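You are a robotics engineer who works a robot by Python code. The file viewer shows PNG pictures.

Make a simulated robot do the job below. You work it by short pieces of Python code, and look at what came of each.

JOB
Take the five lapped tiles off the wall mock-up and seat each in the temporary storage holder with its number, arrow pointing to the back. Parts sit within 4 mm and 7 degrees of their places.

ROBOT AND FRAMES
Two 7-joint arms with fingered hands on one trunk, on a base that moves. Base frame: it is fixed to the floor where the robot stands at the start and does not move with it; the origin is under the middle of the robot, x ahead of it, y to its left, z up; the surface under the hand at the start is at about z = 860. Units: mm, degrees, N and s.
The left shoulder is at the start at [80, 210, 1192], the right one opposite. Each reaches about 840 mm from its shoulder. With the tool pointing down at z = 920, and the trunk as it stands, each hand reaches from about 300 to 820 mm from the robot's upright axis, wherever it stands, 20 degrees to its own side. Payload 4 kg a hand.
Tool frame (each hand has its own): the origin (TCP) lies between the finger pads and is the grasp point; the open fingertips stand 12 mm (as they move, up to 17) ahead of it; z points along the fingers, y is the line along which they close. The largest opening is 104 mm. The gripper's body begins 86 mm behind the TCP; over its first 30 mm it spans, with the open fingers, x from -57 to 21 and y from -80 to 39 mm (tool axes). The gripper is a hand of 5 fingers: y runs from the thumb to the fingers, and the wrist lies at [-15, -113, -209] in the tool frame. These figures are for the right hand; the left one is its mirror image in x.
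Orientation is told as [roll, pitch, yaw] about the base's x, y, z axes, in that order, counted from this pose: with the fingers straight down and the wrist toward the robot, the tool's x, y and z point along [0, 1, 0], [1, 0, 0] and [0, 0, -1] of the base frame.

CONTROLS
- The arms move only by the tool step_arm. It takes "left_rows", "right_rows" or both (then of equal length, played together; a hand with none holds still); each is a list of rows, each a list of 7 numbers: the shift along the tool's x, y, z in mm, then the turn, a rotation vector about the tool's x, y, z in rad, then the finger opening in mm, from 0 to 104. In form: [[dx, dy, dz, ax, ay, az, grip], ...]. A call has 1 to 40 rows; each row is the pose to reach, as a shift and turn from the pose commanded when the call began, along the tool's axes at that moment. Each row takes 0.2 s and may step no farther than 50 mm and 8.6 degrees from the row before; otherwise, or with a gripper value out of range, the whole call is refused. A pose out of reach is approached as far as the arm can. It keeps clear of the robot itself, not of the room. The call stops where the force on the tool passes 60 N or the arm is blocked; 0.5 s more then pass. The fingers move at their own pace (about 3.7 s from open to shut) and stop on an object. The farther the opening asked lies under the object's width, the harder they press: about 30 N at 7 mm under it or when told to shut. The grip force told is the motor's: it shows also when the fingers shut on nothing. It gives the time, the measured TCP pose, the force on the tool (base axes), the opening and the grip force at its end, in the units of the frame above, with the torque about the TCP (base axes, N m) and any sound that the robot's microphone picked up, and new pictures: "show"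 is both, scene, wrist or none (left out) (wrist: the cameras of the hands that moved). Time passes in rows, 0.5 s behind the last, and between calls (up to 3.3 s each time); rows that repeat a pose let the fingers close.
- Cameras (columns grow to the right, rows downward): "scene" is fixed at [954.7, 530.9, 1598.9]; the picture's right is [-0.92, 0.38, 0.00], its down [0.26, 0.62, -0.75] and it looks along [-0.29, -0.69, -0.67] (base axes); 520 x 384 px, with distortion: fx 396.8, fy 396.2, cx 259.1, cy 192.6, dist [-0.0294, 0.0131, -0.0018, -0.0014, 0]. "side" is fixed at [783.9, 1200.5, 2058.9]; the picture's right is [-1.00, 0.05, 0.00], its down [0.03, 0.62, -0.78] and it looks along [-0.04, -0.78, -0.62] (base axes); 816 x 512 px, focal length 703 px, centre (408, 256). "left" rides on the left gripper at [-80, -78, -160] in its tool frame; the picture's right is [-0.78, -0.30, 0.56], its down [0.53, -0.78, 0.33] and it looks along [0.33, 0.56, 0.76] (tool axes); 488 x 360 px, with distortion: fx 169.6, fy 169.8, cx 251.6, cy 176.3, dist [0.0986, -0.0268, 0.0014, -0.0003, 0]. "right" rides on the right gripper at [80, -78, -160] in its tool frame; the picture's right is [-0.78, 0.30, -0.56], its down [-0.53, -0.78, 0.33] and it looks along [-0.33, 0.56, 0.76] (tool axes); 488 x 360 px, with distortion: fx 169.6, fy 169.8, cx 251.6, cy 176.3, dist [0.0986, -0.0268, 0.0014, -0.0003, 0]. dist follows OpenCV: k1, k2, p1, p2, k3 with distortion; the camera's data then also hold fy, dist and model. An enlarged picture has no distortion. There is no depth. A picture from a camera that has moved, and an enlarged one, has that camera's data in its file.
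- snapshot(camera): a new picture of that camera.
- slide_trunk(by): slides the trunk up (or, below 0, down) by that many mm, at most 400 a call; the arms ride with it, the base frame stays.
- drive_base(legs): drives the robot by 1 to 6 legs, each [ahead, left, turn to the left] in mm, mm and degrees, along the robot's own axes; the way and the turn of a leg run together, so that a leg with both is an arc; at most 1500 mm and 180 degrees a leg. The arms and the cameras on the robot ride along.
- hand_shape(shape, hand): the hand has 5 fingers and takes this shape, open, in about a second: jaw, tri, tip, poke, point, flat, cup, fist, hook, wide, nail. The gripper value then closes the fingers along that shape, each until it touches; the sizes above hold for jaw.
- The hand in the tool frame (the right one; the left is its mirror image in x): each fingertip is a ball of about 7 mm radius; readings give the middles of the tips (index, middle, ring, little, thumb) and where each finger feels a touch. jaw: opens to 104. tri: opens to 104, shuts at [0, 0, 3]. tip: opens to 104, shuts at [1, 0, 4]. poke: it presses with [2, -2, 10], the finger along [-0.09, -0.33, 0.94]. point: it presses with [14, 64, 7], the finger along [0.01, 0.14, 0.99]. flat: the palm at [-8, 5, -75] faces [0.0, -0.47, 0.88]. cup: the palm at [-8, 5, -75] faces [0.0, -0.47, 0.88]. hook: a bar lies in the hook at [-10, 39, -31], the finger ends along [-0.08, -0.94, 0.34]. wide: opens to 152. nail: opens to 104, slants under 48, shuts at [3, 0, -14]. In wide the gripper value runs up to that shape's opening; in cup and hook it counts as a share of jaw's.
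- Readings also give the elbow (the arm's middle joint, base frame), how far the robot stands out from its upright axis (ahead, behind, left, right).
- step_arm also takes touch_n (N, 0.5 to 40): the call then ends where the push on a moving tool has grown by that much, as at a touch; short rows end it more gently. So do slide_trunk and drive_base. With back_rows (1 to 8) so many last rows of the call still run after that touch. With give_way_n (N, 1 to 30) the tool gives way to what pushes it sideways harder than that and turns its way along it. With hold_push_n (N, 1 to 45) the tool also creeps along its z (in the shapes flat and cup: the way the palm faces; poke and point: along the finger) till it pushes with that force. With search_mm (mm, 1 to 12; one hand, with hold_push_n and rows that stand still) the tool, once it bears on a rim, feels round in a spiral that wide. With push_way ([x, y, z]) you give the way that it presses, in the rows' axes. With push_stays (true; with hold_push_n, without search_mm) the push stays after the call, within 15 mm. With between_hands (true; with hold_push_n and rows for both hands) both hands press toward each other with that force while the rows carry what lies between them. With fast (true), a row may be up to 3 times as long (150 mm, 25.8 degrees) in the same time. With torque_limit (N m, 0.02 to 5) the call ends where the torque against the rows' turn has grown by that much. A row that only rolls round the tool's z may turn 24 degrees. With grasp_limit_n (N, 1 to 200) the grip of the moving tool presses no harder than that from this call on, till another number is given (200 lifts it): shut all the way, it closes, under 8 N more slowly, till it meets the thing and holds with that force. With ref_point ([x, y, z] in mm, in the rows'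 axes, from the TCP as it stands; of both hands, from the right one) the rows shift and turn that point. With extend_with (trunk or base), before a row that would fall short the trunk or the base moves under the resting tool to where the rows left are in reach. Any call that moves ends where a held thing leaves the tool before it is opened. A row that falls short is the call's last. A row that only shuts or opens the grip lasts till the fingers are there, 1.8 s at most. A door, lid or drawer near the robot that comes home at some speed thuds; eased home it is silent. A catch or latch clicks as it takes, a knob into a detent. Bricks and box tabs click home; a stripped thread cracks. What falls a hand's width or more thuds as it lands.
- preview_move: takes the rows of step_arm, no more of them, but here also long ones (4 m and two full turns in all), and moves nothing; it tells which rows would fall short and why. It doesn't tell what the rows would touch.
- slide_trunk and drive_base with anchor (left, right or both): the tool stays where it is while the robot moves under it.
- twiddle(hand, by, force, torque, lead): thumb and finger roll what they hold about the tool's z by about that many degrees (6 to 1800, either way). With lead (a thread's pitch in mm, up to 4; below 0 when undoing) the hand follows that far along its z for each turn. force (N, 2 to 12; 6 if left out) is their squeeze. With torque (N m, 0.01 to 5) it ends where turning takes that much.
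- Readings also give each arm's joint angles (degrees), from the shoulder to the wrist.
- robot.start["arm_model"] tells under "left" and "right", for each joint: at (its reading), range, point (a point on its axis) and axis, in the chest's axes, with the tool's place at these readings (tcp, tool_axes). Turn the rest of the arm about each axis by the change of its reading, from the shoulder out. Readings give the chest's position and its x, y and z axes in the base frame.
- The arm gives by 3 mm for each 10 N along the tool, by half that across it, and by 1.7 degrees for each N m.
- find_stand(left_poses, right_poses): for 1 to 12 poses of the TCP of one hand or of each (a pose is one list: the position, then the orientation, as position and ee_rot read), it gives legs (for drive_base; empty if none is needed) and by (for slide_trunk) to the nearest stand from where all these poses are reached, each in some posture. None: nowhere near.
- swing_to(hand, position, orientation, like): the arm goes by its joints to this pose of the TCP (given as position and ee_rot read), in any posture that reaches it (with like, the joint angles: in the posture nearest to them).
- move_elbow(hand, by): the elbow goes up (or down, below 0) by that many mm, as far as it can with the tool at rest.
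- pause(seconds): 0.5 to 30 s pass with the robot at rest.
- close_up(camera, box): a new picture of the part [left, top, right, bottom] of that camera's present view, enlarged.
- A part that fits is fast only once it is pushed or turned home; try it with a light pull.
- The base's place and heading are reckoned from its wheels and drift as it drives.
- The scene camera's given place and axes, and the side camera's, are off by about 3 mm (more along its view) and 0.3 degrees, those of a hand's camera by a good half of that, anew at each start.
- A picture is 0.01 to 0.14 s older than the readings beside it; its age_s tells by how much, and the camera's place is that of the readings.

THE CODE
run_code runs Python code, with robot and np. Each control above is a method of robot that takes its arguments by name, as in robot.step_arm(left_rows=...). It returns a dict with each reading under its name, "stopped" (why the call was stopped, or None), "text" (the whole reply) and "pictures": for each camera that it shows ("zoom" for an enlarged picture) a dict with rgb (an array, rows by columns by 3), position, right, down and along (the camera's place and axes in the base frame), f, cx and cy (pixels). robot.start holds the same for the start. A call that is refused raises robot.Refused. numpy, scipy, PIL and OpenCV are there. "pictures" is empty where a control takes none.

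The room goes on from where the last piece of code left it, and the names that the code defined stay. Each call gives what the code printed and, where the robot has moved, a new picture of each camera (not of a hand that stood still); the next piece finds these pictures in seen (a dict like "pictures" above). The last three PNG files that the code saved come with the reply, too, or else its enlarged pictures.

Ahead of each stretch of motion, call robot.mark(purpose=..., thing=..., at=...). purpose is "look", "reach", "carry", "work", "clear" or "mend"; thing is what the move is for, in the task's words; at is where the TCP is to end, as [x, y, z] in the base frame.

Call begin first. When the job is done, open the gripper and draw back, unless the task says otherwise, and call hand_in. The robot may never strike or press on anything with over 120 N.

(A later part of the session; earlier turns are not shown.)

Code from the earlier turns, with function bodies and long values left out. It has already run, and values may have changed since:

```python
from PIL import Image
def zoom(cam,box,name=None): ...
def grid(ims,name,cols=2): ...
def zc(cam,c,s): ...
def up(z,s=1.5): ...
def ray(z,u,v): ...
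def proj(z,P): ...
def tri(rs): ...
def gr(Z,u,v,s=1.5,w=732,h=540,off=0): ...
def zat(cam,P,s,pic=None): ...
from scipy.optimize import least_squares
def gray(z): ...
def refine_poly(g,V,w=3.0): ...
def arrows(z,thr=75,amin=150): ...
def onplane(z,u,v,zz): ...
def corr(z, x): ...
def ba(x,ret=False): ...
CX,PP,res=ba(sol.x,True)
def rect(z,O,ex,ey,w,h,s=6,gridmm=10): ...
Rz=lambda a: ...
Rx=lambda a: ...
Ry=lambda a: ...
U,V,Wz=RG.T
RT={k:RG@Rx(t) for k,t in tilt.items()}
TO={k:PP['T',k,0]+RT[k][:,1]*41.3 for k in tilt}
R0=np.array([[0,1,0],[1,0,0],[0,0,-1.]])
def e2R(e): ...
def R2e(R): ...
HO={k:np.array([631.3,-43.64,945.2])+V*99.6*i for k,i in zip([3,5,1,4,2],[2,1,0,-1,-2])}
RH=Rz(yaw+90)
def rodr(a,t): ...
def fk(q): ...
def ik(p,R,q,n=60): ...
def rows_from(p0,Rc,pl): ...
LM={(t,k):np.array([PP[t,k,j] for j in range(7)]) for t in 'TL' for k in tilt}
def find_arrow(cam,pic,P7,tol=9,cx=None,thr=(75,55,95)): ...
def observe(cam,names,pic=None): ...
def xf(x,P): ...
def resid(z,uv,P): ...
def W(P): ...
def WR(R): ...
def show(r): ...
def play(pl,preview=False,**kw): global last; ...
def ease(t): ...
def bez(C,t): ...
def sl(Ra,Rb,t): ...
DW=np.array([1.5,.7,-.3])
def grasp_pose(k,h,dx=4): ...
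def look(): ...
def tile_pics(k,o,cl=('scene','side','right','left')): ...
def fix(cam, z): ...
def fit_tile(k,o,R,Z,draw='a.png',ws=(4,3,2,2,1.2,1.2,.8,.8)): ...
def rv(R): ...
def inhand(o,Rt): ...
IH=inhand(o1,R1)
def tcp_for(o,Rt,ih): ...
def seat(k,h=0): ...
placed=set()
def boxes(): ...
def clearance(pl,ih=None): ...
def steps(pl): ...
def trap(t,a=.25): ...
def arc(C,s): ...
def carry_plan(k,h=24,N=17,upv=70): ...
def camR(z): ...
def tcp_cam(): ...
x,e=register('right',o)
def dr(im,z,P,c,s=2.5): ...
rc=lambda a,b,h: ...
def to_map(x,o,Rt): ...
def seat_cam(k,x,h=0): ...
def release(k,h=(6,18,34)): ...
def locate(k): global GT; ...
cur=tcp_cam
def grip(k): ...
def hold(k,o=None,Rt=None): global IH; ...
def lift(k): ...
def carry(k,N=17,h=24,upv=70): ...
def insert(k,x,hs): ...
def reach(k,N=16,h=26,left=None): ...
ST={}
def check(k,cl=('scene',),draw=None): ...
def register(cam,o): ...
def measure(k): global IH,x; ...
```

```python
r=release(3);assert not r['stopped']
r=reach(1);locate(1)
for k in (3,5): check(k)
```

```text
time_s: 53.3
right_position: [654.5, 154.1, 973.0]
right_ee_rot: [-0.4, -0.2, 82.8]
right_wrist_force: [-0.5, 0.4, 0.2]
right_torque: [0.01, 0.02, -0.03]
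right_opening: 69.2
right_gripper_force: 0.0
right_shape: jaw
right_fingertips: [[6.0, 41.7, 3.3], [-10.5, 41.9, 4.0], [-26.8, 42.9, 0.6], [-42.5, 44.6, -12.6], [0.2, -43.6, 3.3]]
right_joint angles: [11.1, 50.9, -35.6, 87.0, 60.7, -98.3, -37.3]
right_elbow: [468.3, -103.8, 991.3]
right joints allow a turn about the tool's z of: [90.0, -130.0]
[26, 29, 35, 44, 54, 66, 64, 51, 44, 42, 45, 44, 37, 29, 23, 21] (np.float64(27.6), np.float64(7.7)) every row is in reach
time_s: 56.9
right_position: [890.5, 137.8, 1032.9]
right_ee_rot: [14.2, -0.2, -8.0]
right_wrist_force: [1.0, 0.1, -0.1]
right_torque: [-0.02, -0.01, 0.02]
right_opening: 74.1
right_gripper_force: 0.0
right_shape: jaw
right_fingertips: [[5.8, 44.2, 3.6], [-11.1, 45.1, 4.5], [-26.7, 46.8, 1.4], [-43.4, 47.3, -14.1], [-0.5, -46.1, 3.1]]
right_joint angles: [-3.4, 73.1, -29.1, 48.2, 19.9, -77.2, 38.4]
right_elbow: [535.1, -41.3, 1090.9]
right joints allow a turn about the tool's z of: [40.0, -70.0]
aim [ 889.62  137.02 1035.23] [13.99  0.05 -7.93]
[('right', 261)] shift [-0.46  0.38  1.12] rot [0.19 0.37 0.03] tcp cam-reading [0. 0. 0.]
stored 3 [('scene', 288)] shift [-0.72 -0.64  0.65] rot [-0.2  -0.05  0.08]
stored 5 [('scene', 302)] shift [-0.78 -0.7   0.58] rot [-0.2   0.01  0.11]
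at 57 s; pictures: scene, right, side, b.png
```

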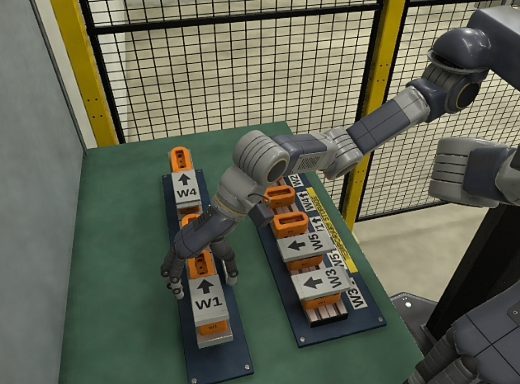

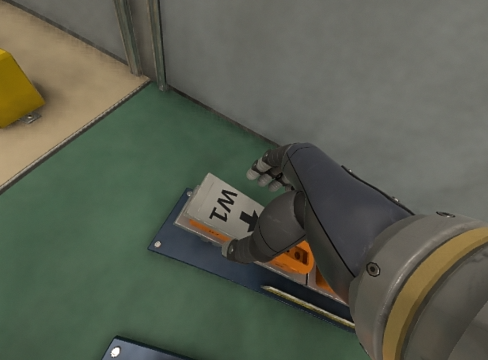

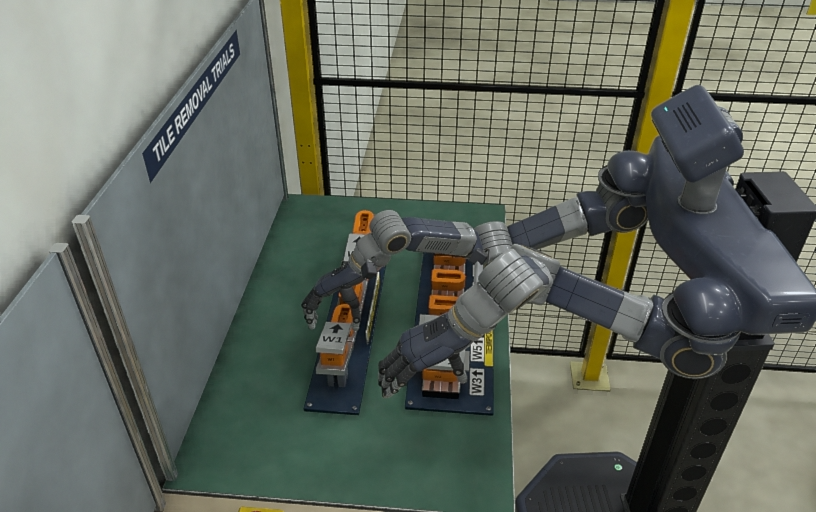

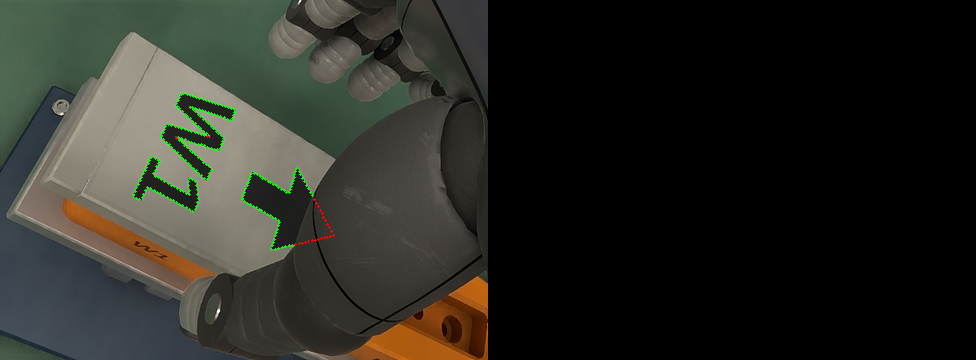

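```python
r=grip(1);assert not r['stopped'] and r['right_gripper_force']>8
r=lift(1)
DH=np.array([-1.5,-2,-1])
carry(1,N=17,upv=50)
```

```text
time_s: 60.1
right_position: [890.5, 143.8, 1007.1]
right_ee_rot: [14.2, -0.3, -7.9]
right_wrist_force: [2.1, 1.0, 0.8]
right_torque: [0.0, -0.06, 0.0]
right_opening: 49.5
right_gripper_force: 14.2
right_shape: jaw
right_fingertips: [[6.6, 32.9, 4.2], [-10.5, 32.5, 4.7], [-28.3, 33.2, 1.6], [-42.8, 28.3, -12.2], [0.1, -32.9, 2.7]]
right_touch: [[5.0, 28.2, 3.9], [-10.5, 27.3, 4.1], [-28.2, 27.6, 0.5], -, [-0.7, -27.7, 2.5]]
right_joint angles: [-3.9, 70.1, -29.6, 48.5, 18.7, -74.6, 39.3]
right_elbow: [528.8, -41.2, 1073.9]
right joints allow a turn about the tool's z of: [40.0, -70.0]
[('right', 219)] in tool [-5.14 -1.25 -3.14] [-0.07 -0.79 -0.2 ]
time_s: 61.6
right_position: [889.0, 140.6, 1029.7]
right_ee_rot: [14.2, -0.2, -7.9]
right_wrist_force: [0.4, 0.3, -0.6]
right_torque: [0.02, 0.02, 0.03]
right_opening: 49.3
right_gripper_force: 14.1
right_shape: jaw
right_fingertips: [[5.9, 32.0, 3.0], [-10.5, 32.5, 4.7], [-27.8, 33.5, -1.1], [-42.8, 28.3, -12.2], [0.1, -32.9, 2.7]]
right_touch: [[5.8, 28.2, 4.5], [-11.3, 27.5, 3.8], [-28.0, 27.2, -0.1], -, [0.5, -27.7, 2.9]]
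right_joint angles: [-3.7, 72.6, -28.7, 48.4, 19.4, -77.1, 38.4]
right_elbow: [532.0, -41.2, 1087.2]
right joints allow a turn about the tool's z of: [40.0, -70.0]
[('right', 218)] in tool [-5.13 -1.29 -3.2 ] [-0.26 -0.93 -0.52]
[13, 18, 27, 36, 42, 49, 59, 71, 67, 57, 49, 41, 41, 36, 24, 15, 12] (np.float64(33.8), np.float64(7.6)) every row is in reach
time_s: 66.2
right_position: [623.2, -42.7, 965.1]
right_ee_rot: [0.8, 0.9, 82.1]
right_wrist_force: [-0.9, 0.0, -1.7]
right_torque: [0.02, 0.03, -0.01]
right_opening: 48.8
right_gripper_force: 12.5
right_shape: jaw
right_fingertips: [[5.9, 32.0, 3.0], [-12.0, 33.2, 4.2], [-27.0, 32.5, 0.8], [-42.8, 28.3, -12.2], [0.5, -34.2, 3.1]]
right_touch: [[5.4, 28.7, 4.2], [-11.6, 27.4, 4.4], [-26.7, 27.2, 0.1], -, [0.8, -28.2, 2.6]]
right_joint angles: [50.2, 54.0, -51.4, 92.8, 81.9, -103.1, -51.6]
right_elbow: [389.0, -241.5, 1006.8]
right joints allow a turn about the tool's z of: [110.0, -130.0]
aim [625.78 -41.45 965.76] [ 0.31  0.94 82.59]
[('right', 215)] [('L', 1), ('L', 3), ('L', 4), ('L', 5), ('S', 3)] [ 0.26 -2.17 -0.25  0.07  0.12  0.03] 0.063 
in tool [-4.78 -1.69 -3.02] [-0.82 -0.71 -1.01] 
tile in holder frame [-0.08  3.35 24.31] [-0.2   0.26 -0.85] seat vs plan [ 0.83 -2.52  0.24]
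at 66 s; pictures: scene, right, side, b.png, a.png
```

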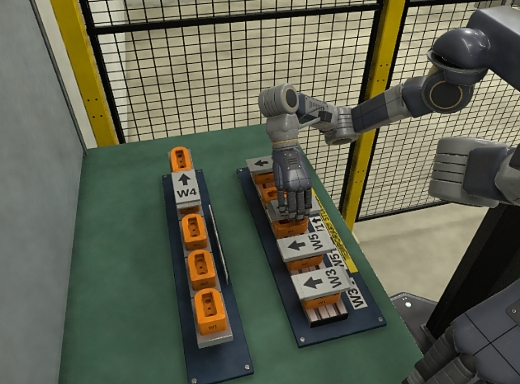

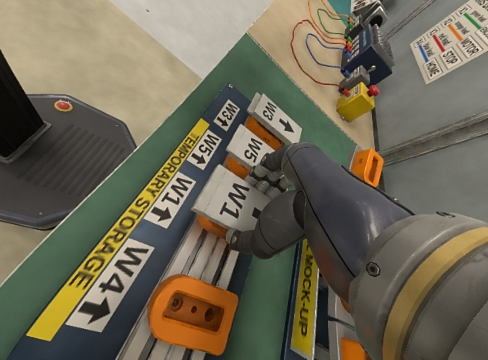

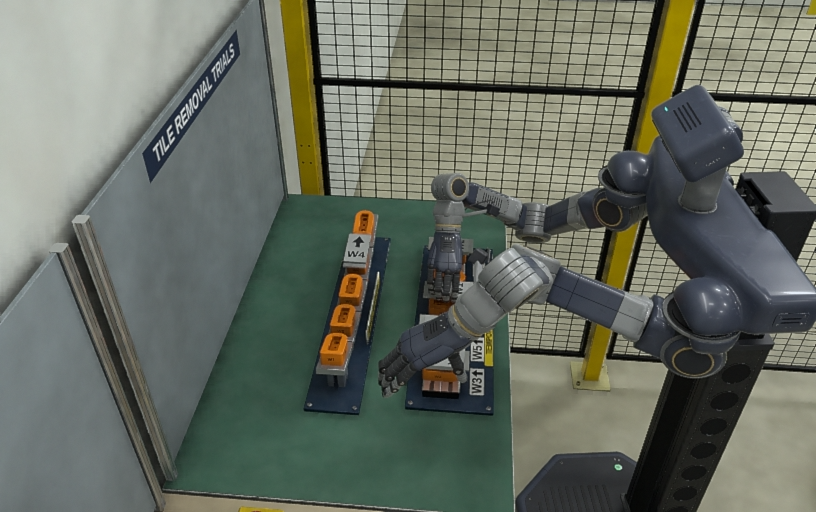

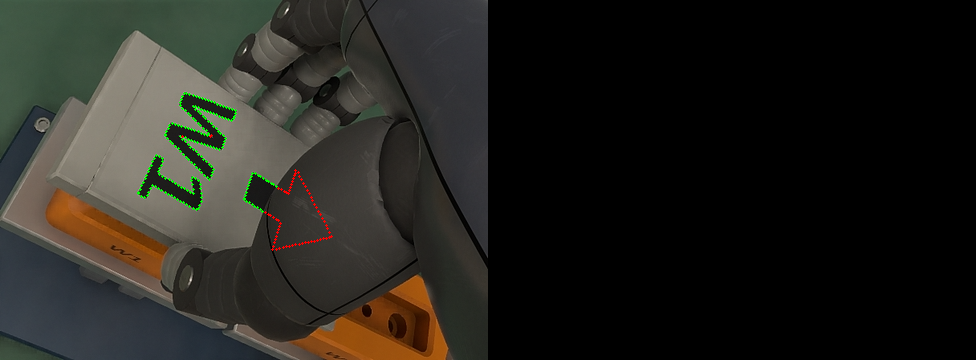

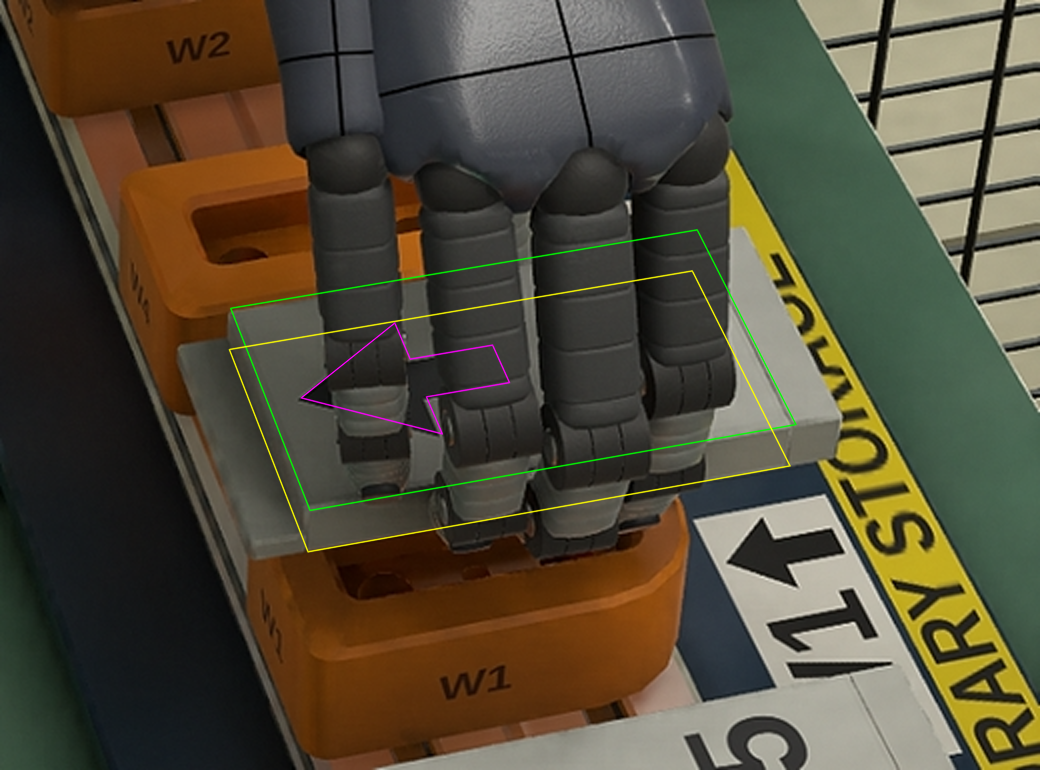

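```python
xb=x.copy();xb[:3]+=.5*V-.3*U
r=insert(1,xb,[19,15,10,5,1,-3]);d,a=measure(1)
```

```text
time_s: 68.2
right_position: [626.9, -42.0, 940.9]
right_ee_rot: [0.8, 1.0, 83.2]
right_wrist_force: [-0.7, 0.1, -0.8]
right_torque: [-0.02, -0.02, -0.01]
right_opening: 49.5
right_gripper_force: 12.6
right_shape: jaw
right_fingertips: [[5.9, 32.0, 3.0], [-10.7, 31.6, 2.8], [-27.7, 32.0, 1.0], [-42.8, 28.3, -12.2], [0.5, -34.2, 3.1]]
right_touch: [[6.1, 27.0, 3.8], [-10.9, 26.5, 3.4], [-28.0, 27.2, 1.4], -, [1.3, -28.6, 2.8]]
right_joint angles: [50.3, 51.6, -52.9, 90.8, 79.6, -101.6, -55.6]
right_elbow: [385.4, -233.9, 997.6]
right joints allow a turn about the tool's z of: [110.0, -130.0]
stopped in row 6 (right hand): the force on the tool changed by as much as was asked; the commanded pose now lies on the row's line, as far along as the tool got
[('right', 216)] [('L', 1), ('L', 3), ('L', 4), ('L', 5), ('S', 3)] [-0.91 -0.14 -0.26  0.04  0.13  0.05] 0.059 
in tool [-4.73 -1.65 -3.4 ] [-0.66 -0.39 -1.09] 
tile in holder frame [ 0.55 -1.02  0.84] [-0.03  0.57  0.06] seat vs plan [-0.35 -0.54  0.26]
at 68 s; pictures: scene, right, side, a.png
```

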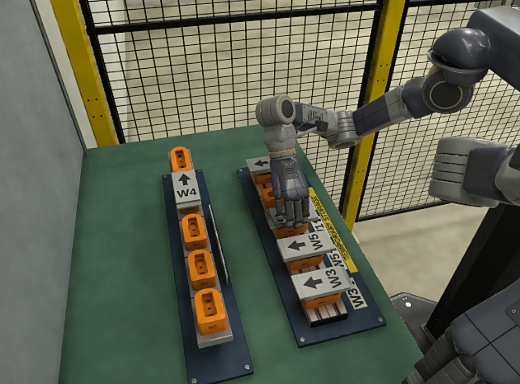

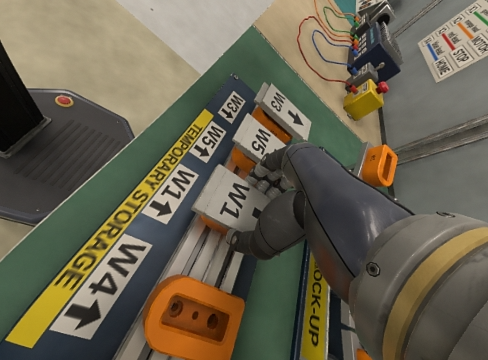

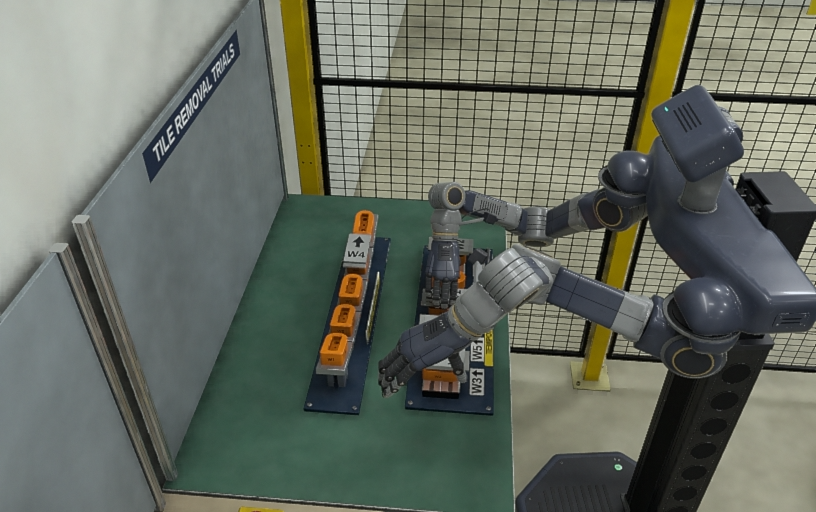

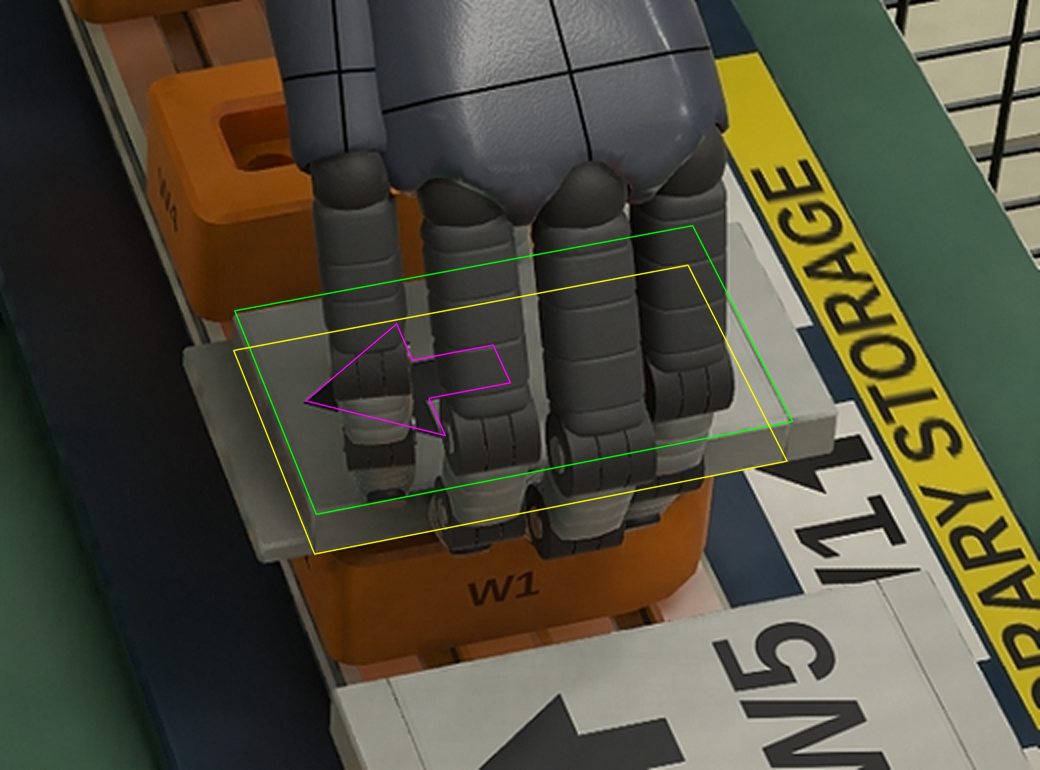

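```python
r=release(1);assert not r['stopped']
r=reach(4);locate(4)
for k in (1,5): check(k)
```

```text
time_s: 70.3
right_position: [627.5, -41.6, 973.9]
right_ee_rot: [0.6, 0.8, 83.2]
right_wrist_force: [0.8, -0.2, 1.1]
right_torque: [0.02, -0.01, 0.02]
right_opening: 70.3
right_gripper_force: 0.1
right_shape: jaw
right_fingertips: [[6.3, 42.5, 3.7], [-10.7, 42.0, 3.2], [-28.1, 42.6, 0.9], [-41.8, 44.3, -12.8], [-0.3, -42.5, 3.1]]
right_joint angles: [50.5, 57.7, -53.7, 91.5, 85.4, -101.4, -51.3]
right_elbow: [395.3, -251.4, 1023.5]
right joints allow a turn about the tool's z of: [110.0, -130.0]
[26, 29, 34, 42, 51, 61, 77, 64, 56, 53, 52, 47, 38, 30, 23, 21] (np.float64(28.6), np.float64(7.7)) every row is in reach
time_s: 73.9
right_position: [845.4, -173.6, 1013.1]
right_ee_rot: [-7.1, 0.1, -8.3]
right_wrist_force: [-0.8, -1.0, 0.3]
right_torque: [0.01, -0.03, 0.0]
right_opening: 74.6
right_gripper_force: 0.0
right_shape: jaw
right_fingertips: [[5.7, 44.9, 3.6], [-11.6, 45.7, 2.8], [-27.9, 45.5, 1.0], [-43.3, 47.4, -13.9], [0.5, -45.6, 2.7]]
right_joint angles: [36.7, 74.0, -53.9, 63.5, 37.9, -79.9, 18.3]
right_elbow: [471.3, -231.9, 1100.5]
right joints allow a turn about the tool's z of: [90.0, -70.0]
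aim [ 846.65 -171.78 1014.7 ] [-7.01  0.05 -7.93]
[('right', 270)] shift [ 1.06 -0.68 -0.17] rot [0.13 0.02 0.07] tcp cam-reading [0. 0. 0.]
stored 1 [('scene', 285)] shift [ 1.14 -1.69  0.95] rot [-0.19 -0.12 -0.08]
stored 5 [('scene', 297)] shift [-0.98 -0.61  0.33] rot [-0.19  0.05  0.1 ]
at 74 s; pictures: scene, right, side, b.png
```

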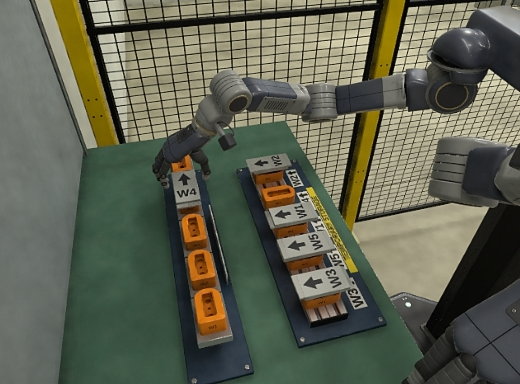

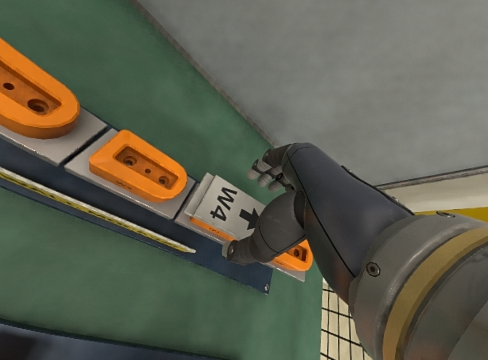

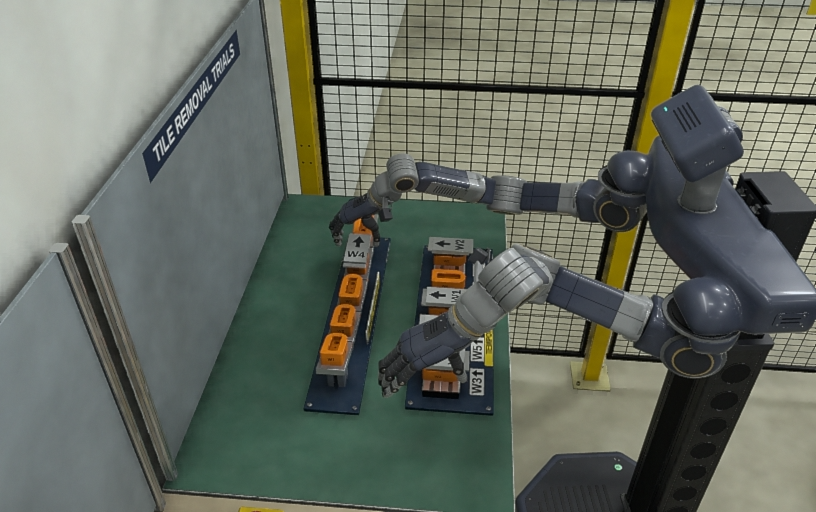

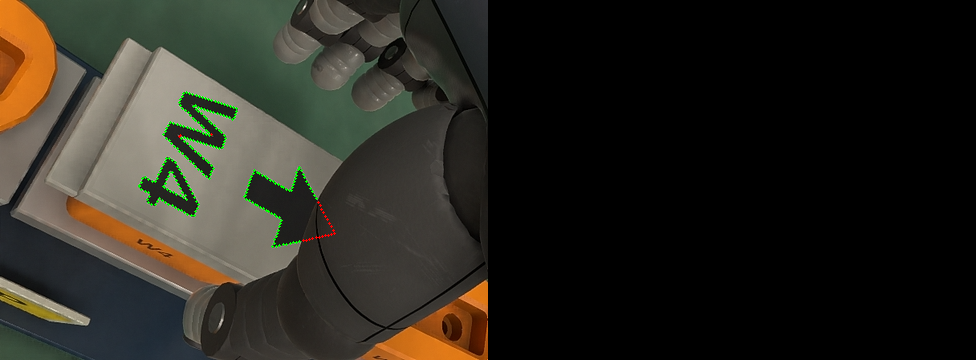

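```python
r=grip(4);assert not r['stopped'] and r['right_gripper_force']>8
r=lift(4)
DH=np.array([-.5,-3,-1])
carry(4,N=17,upv=55)
```

```text
time_s: 76.1
right_position: [847.3, -175.5, 983.7]
right_ee_rot: [-7.1, 0.2, -8.2]
right_wrist_force: [-0.5, 0.4, 0.3]
right_torque: [0.0, 0.01, -0.01]
right_opening: 49.4
right_gripper_force: 19.2
right_shape: jaw
right_fingertips: [[6.8, 33.6, 3.5], [-11.3, 33.5, 3.4], [-27.6, 32.4, 0.0], [-41.9, 30.2, -12.4], [0.8, -31.9, 3.6]]
right_touch: [[5.9, 29.1, 4.1], [-10.3, 28.0, 2.5], [-26.9, 28.0, 0.3], -, [1.0, -27.5, 2.9]]
right_joint angles: [37.2, 71.7, -56.0, 62.7, 37.5, -76.6, 18.6]
right_elbow: [465.7, -233.5, 1087.7]
right joints allow a turn about the tool's z of: [90.0, -70.0]
[('right', 225)] in tool [-4.67 -0.63 -2.61] [-0.17  0.46 -2.23]
time_s: 77.6
right_position: [848.1, -173.7, 1008.4]
right_ee_rot: [-7.1, 0.1, -8.2]
right_wrist_force: [-0.5, 0.1, 0.1]
right_torque: [0.02, -0.02, 0.02]
right_opening: 49.2
right_gripper_force: 14.1
right_shape: jaw
right_fingertips: [[5.8, 32.1, 4.2], [-10.8, 33.2, 3.8], [-28.5, 32.2, 0.6], [-42.3, 28.1, -12.5], [0.2, -32.8, 3.5]]
right_touch: [[6.5, 27.3, 4.3], [-11.2, 28.5, 3.5], [-27.9, 26.8, 1.3], -, [0.6, -28.5, 2.8]]
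right_joint angles: [36.3, 74.3, -54.5, 62.4, 38.4, -79.0, 18.4]
right_elbow: [466.7, -231.2, 1099.4]
right joints allow a turn about the tool's z of: [90.0, -70.0]
[('right', 227)] in tool [-4.84 -1.39 -2.45] [ 0.59  0.2  -1.22]
[12, 16, 24, 33, 40, 44, 47, 58, 68, 72, 66, 57, 45, 32, 22, 14, 12] (np.float64(26.4), np.float64(7.7)) every row is in reach
time_s: 81.4
right_position: [613.0, -142.8, 963.0]
right_ee_rot: [-0.5, -0.2, 83.2]
right_wrist_force: [-0.3, 0.6, -1.1]
right_torque: [0.0, -0.02, -0.02]
right_opening: 49.3
right_gripper_force: 14.0
right_shape: jaw
right_fingertips: [[5.8, 32.1, 4.2], [-10.8, 33.2, 3.8], [-28.5, 32.2, 0.6], [-42.3, 28.1, -12.5], [0.2, -32.8, 3.5]]
right_touch: [[6.2, 28.2, 3.6], [-11.0, 28.4, 3.0], [-28.8, 27.7, 0.7], -, [-0.1, -28.2, 3.4]]
right_joint angles: [65.6, 61.1, -58.9, 85.4, 92.8, -102.6, -67.4]
right_elbow: [341.2, -288.7, 1037.7]
right joints allow a turn about the tool's z of: [130.0, -120.0]
aim [ 613.35 -141.03  966.47] [-0.54 -0.18 83.29]
[('right', 223)] [('L', 1), ('L', 2), ('L', 3), ('L', 4), ('L', 5), ('S', 2), ('S', 3), ('S', 5)] [-0.91 -1.96 -1.25  0.06  0.17 -0.04] 0.078 
in tool [-4.97 -1.44 -2.39] [ 0.64  0.16 -1.12] 
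tile in holder frame [-0.54 -0.92 21.49] [0.07 0.01 0.11] seat vs plan [-1.38 -1.17 -0.73]
at 81 s; pictures: scene, right, side, b.png, a.png
```

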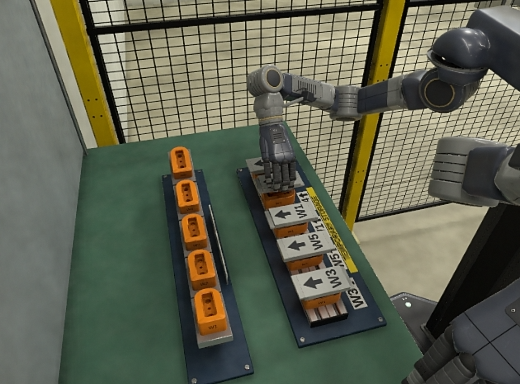

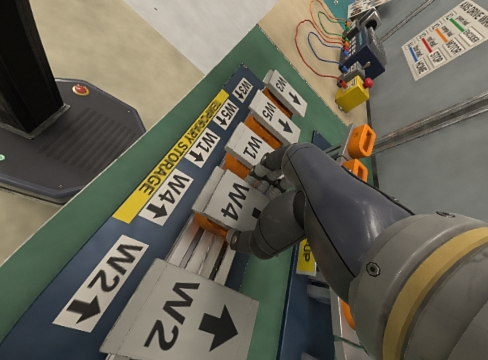

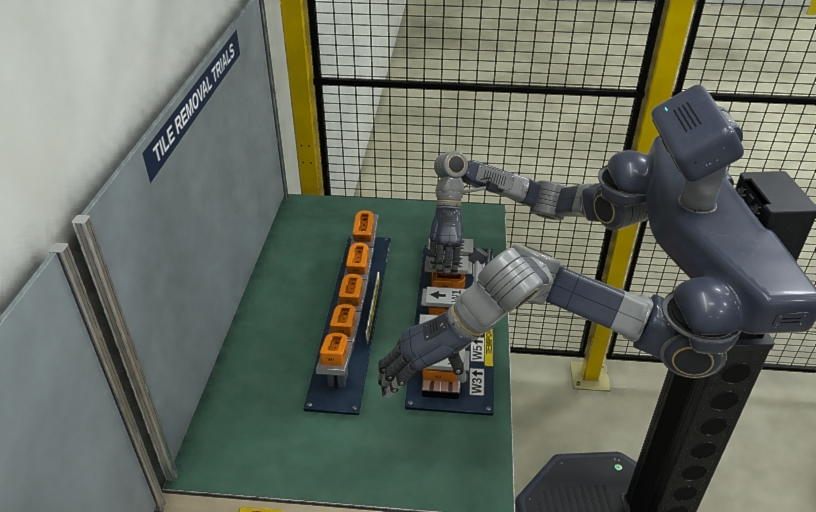

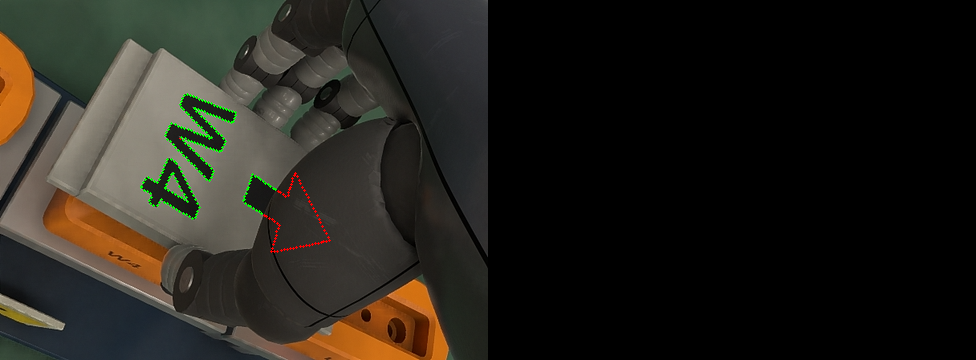

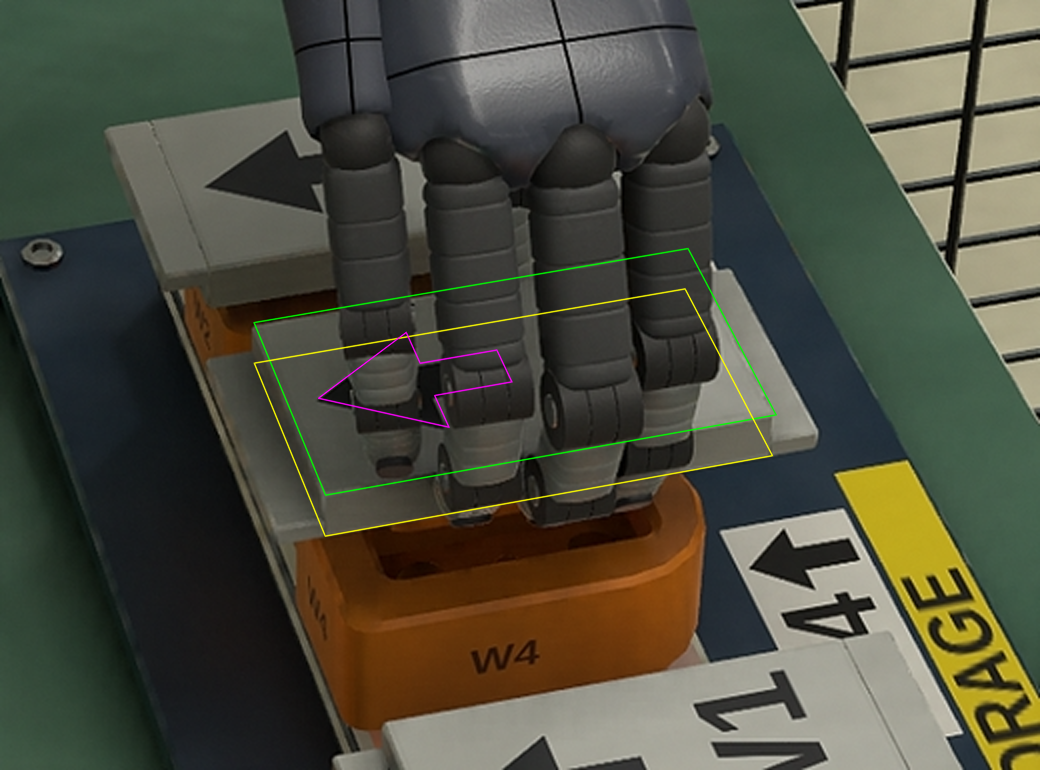

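```python
xb=x.copy();xb[:3]+=-.3*U
r=insert(4,xb,[17,11,5,1,-3.5]);d,a=measure(4)
```

```text
time_s: 83.3
right_position: [611.2, -142.5, 941.6]
right_ee_rot: [-0.8, 0.0, 83.2]
right_wrist_force: [0.2, 0.5, -0.3]
right_torque: [0.0, 0.03, -0.01]
right_opening: 49.8
right_gripper_force: 15.5
right_shape: jaw
right_fingertips: [[5.8, 32.1, 4.2], [-10.8, 33.2, 3.8], [-27.9, 31.8, 0.5], [-42.3, 28.1, -12.5], [1.0, -33.5, 2.9]]
right_touch: [[6.7, 27.9, 4.4], [-10.3, 26.6, 3.9], [-28.4, 27.3, 0.0], -, [0.5, -28.0, 1.8]]
right_joint angles: [66.5, 58.3, -60.2, 85.6, 90.1, -101.4, -69.6]
right_elbow: [335.1, -284.3, 1026.9]
right joints allow a turn about the tool's z of: [130.0, -120.0]
stopped in row 5 (right hand): the force on the tool changed by as much as was asked; the commanded pose now lies on the row's line, as far along as the tool got
[('right', 221)] [('L', 1), ('L', 2), ('L', 3), ('L', 4), ('L', 5), ('S', 3), ('S', 5)] [-0.45 -2.13 -0.92  0.02  0.1   0.03] 0.052 
in tool [-4.86 -1.63 -2.75] [ 0.83  0.23 -1.38] 
tile in holder frame [-0.76  0.25  0.92] [-0.17  0.21 -0.19] seat vs plan [-0.81 -1.51 -0.48]
at 83 s; pictures: scene, right, side, a.png
```

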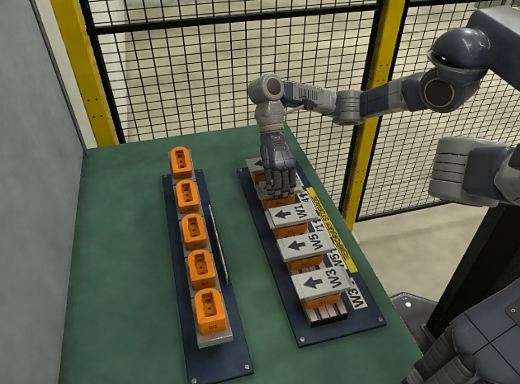

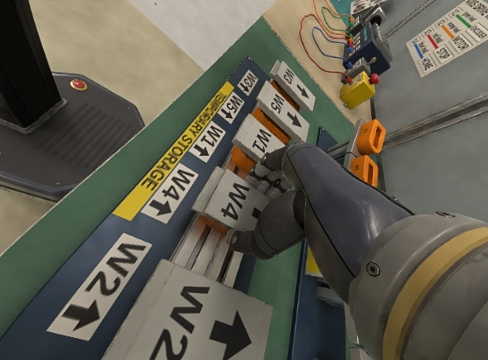

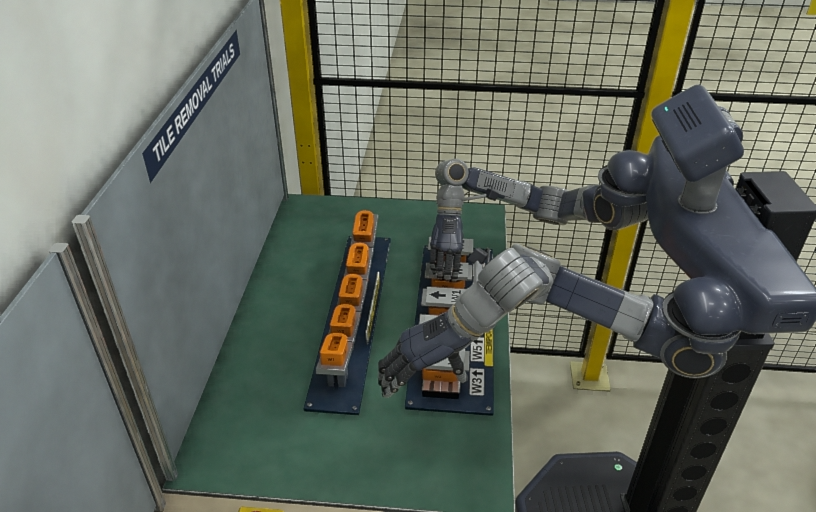

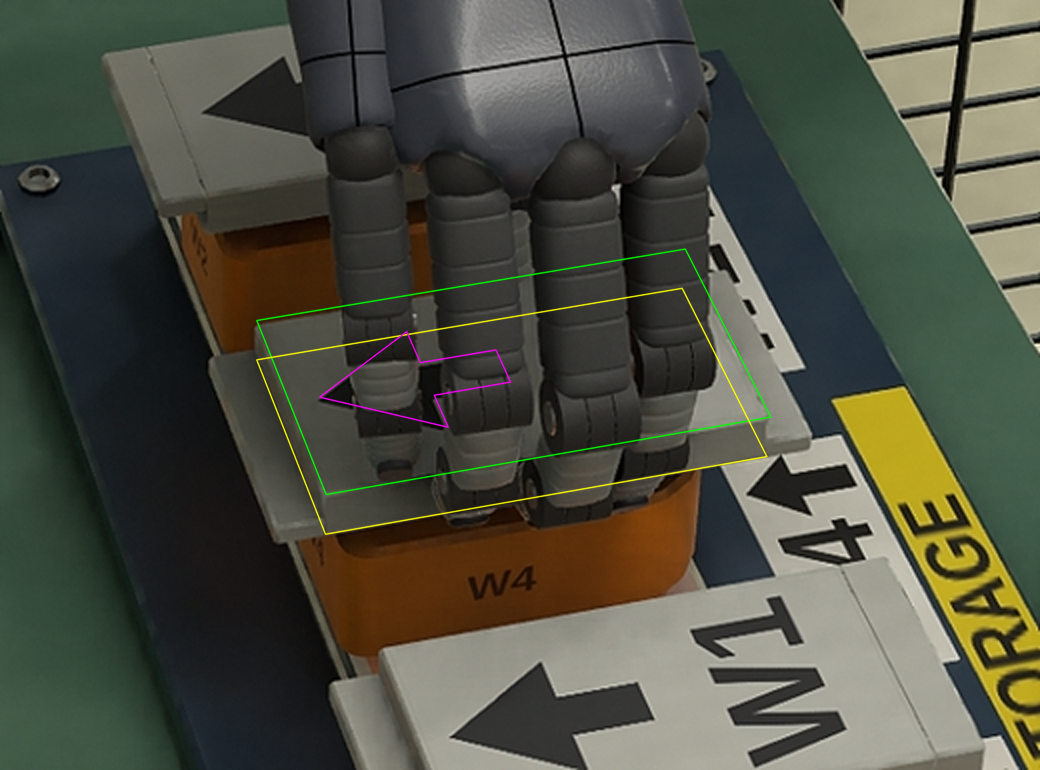

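```python
p,R=cur();Re=Rz(-25)@R
pl=[(p,R,70)]+[(p+[0,0,d],R,70) for d in (6,18,36)]+[(p+np.array([0,-40*t,36+114*u]),sl(R,Re,t),104) for t,u in [(.1,.25),(.3,.5),(.58,.73),(.85,.91),(1,1)]]
pv=play(pl,True);print(pv,clearance(pl));assert pv.startswith('every')
robot.mark(purpose='clear',thing='tile W4',at=[float(a) for a in pl[-1][0]])
r=play(pl);placed.add(4)
for k in (3,5,1,4,2): check(k)
z=zoom('scene',[220,140,400,350]);Image.fromarray(up(z,2.2)).save('a.png')
```

```text
every row is in reach
right fingertips at the last pose, as now bent (base frame): [[624.0, -152.0, 1086.0], [639.0, -160.0, 1087.0], [653.0, -170.0, 1091.0], [662.0, -180.0, 1103.0], [594.0, -210.0, 1087.0]] [16, 18, 22, 27, 34, 62, 89, 114, 131]
time_s: 86.3
right_position: [614.0, -185.3, 1090.4]
right_ee_rot: [-0.8, -0.3, 58.1]
right_wrist_force: [-0.3, 0.3, -0.4]
right_torque: [0.02, 0.0, 0.0]
right_opening: 101.4
right_gripper_force: 0.0
right_shape: jaw
right_fingertips: [[6.2, 58.6, 3.0], [-11.5, 59.2, 3.9], [-26.2, 58.4, -0.7], [-42.4, 58.1, -18.8], [0.6, -59.0, 2.3]]
right_joint angles: [70.9, 76.4, -49.7, 88.1, 99.8, -101.4, -40.4]
right_elbow: [332.7, -328.1, 1112.8]
right joints allow a turn about the tool's z of: [120.0, -60.0]
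stored 3 [('scene', 288)] shift [-0.75 -0.62  0.6 ] rot [-0.19 -0.03  0.08]
stored 5 [('scene', 297)] shift [-1.05 -0.57  0.24] rot [-0.19  0.06  0.1 ]
stored 1 [('scene', 279)] shift [ 1.06 -1.66  0.87] rot [-0.19 -0.11 -0.08]
stored 4 [('scene', 288)] shift [-1.12  0.09 -0.32] rot [-0.16  0.06 -0.09]
stored 2 [('scene', 286)] shift [-1.99  0.57 -0.42] rot [-0.09  0.07  0.  ]
at 86 s; pictures: scene, right, side, a.png
```

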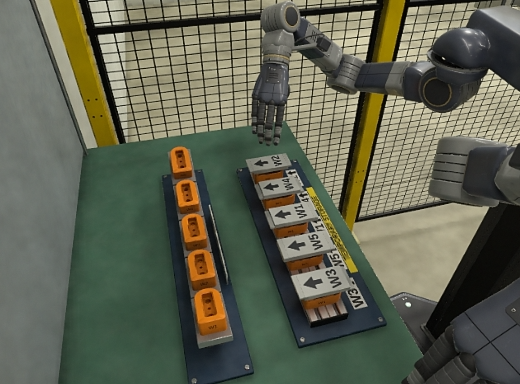

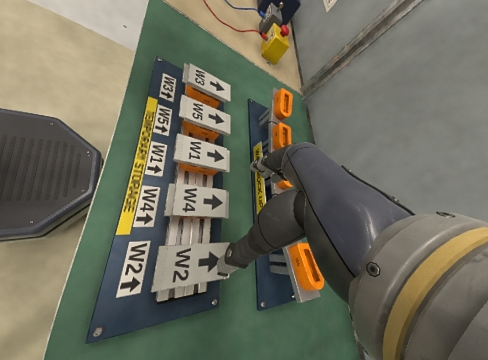

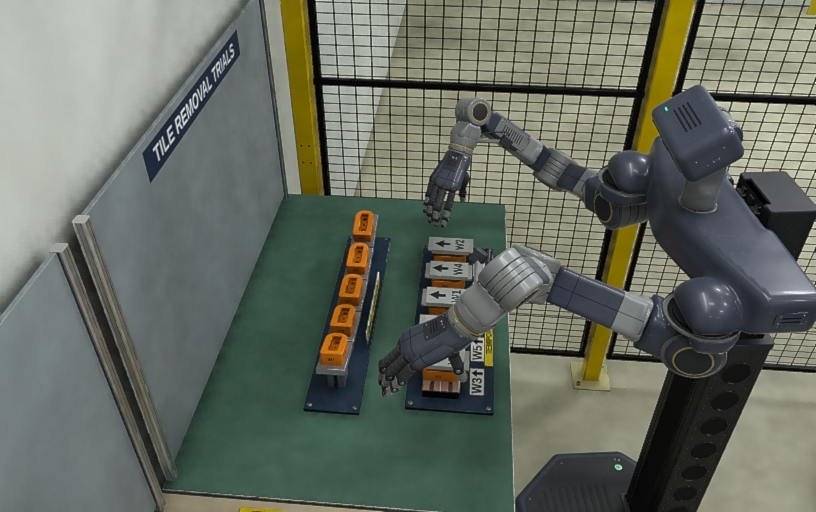

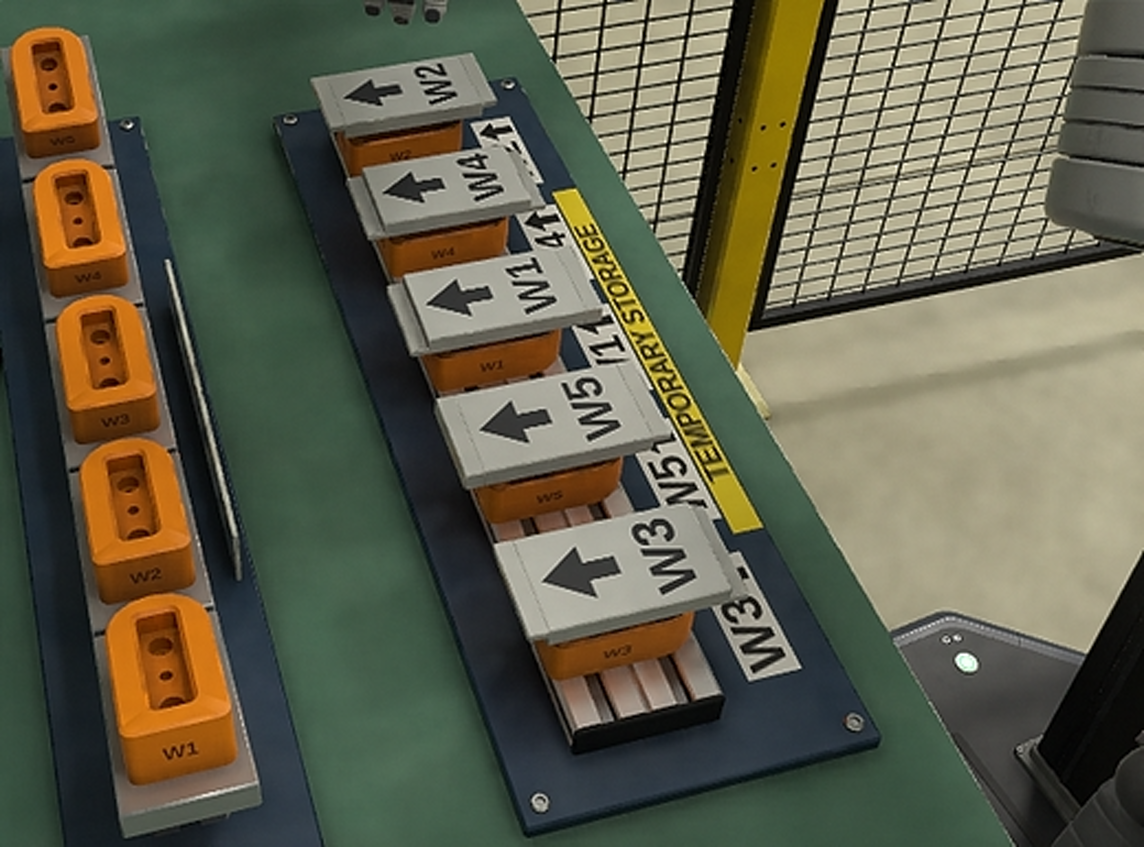

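Request:
hand_in()

```text
Handed in.
```

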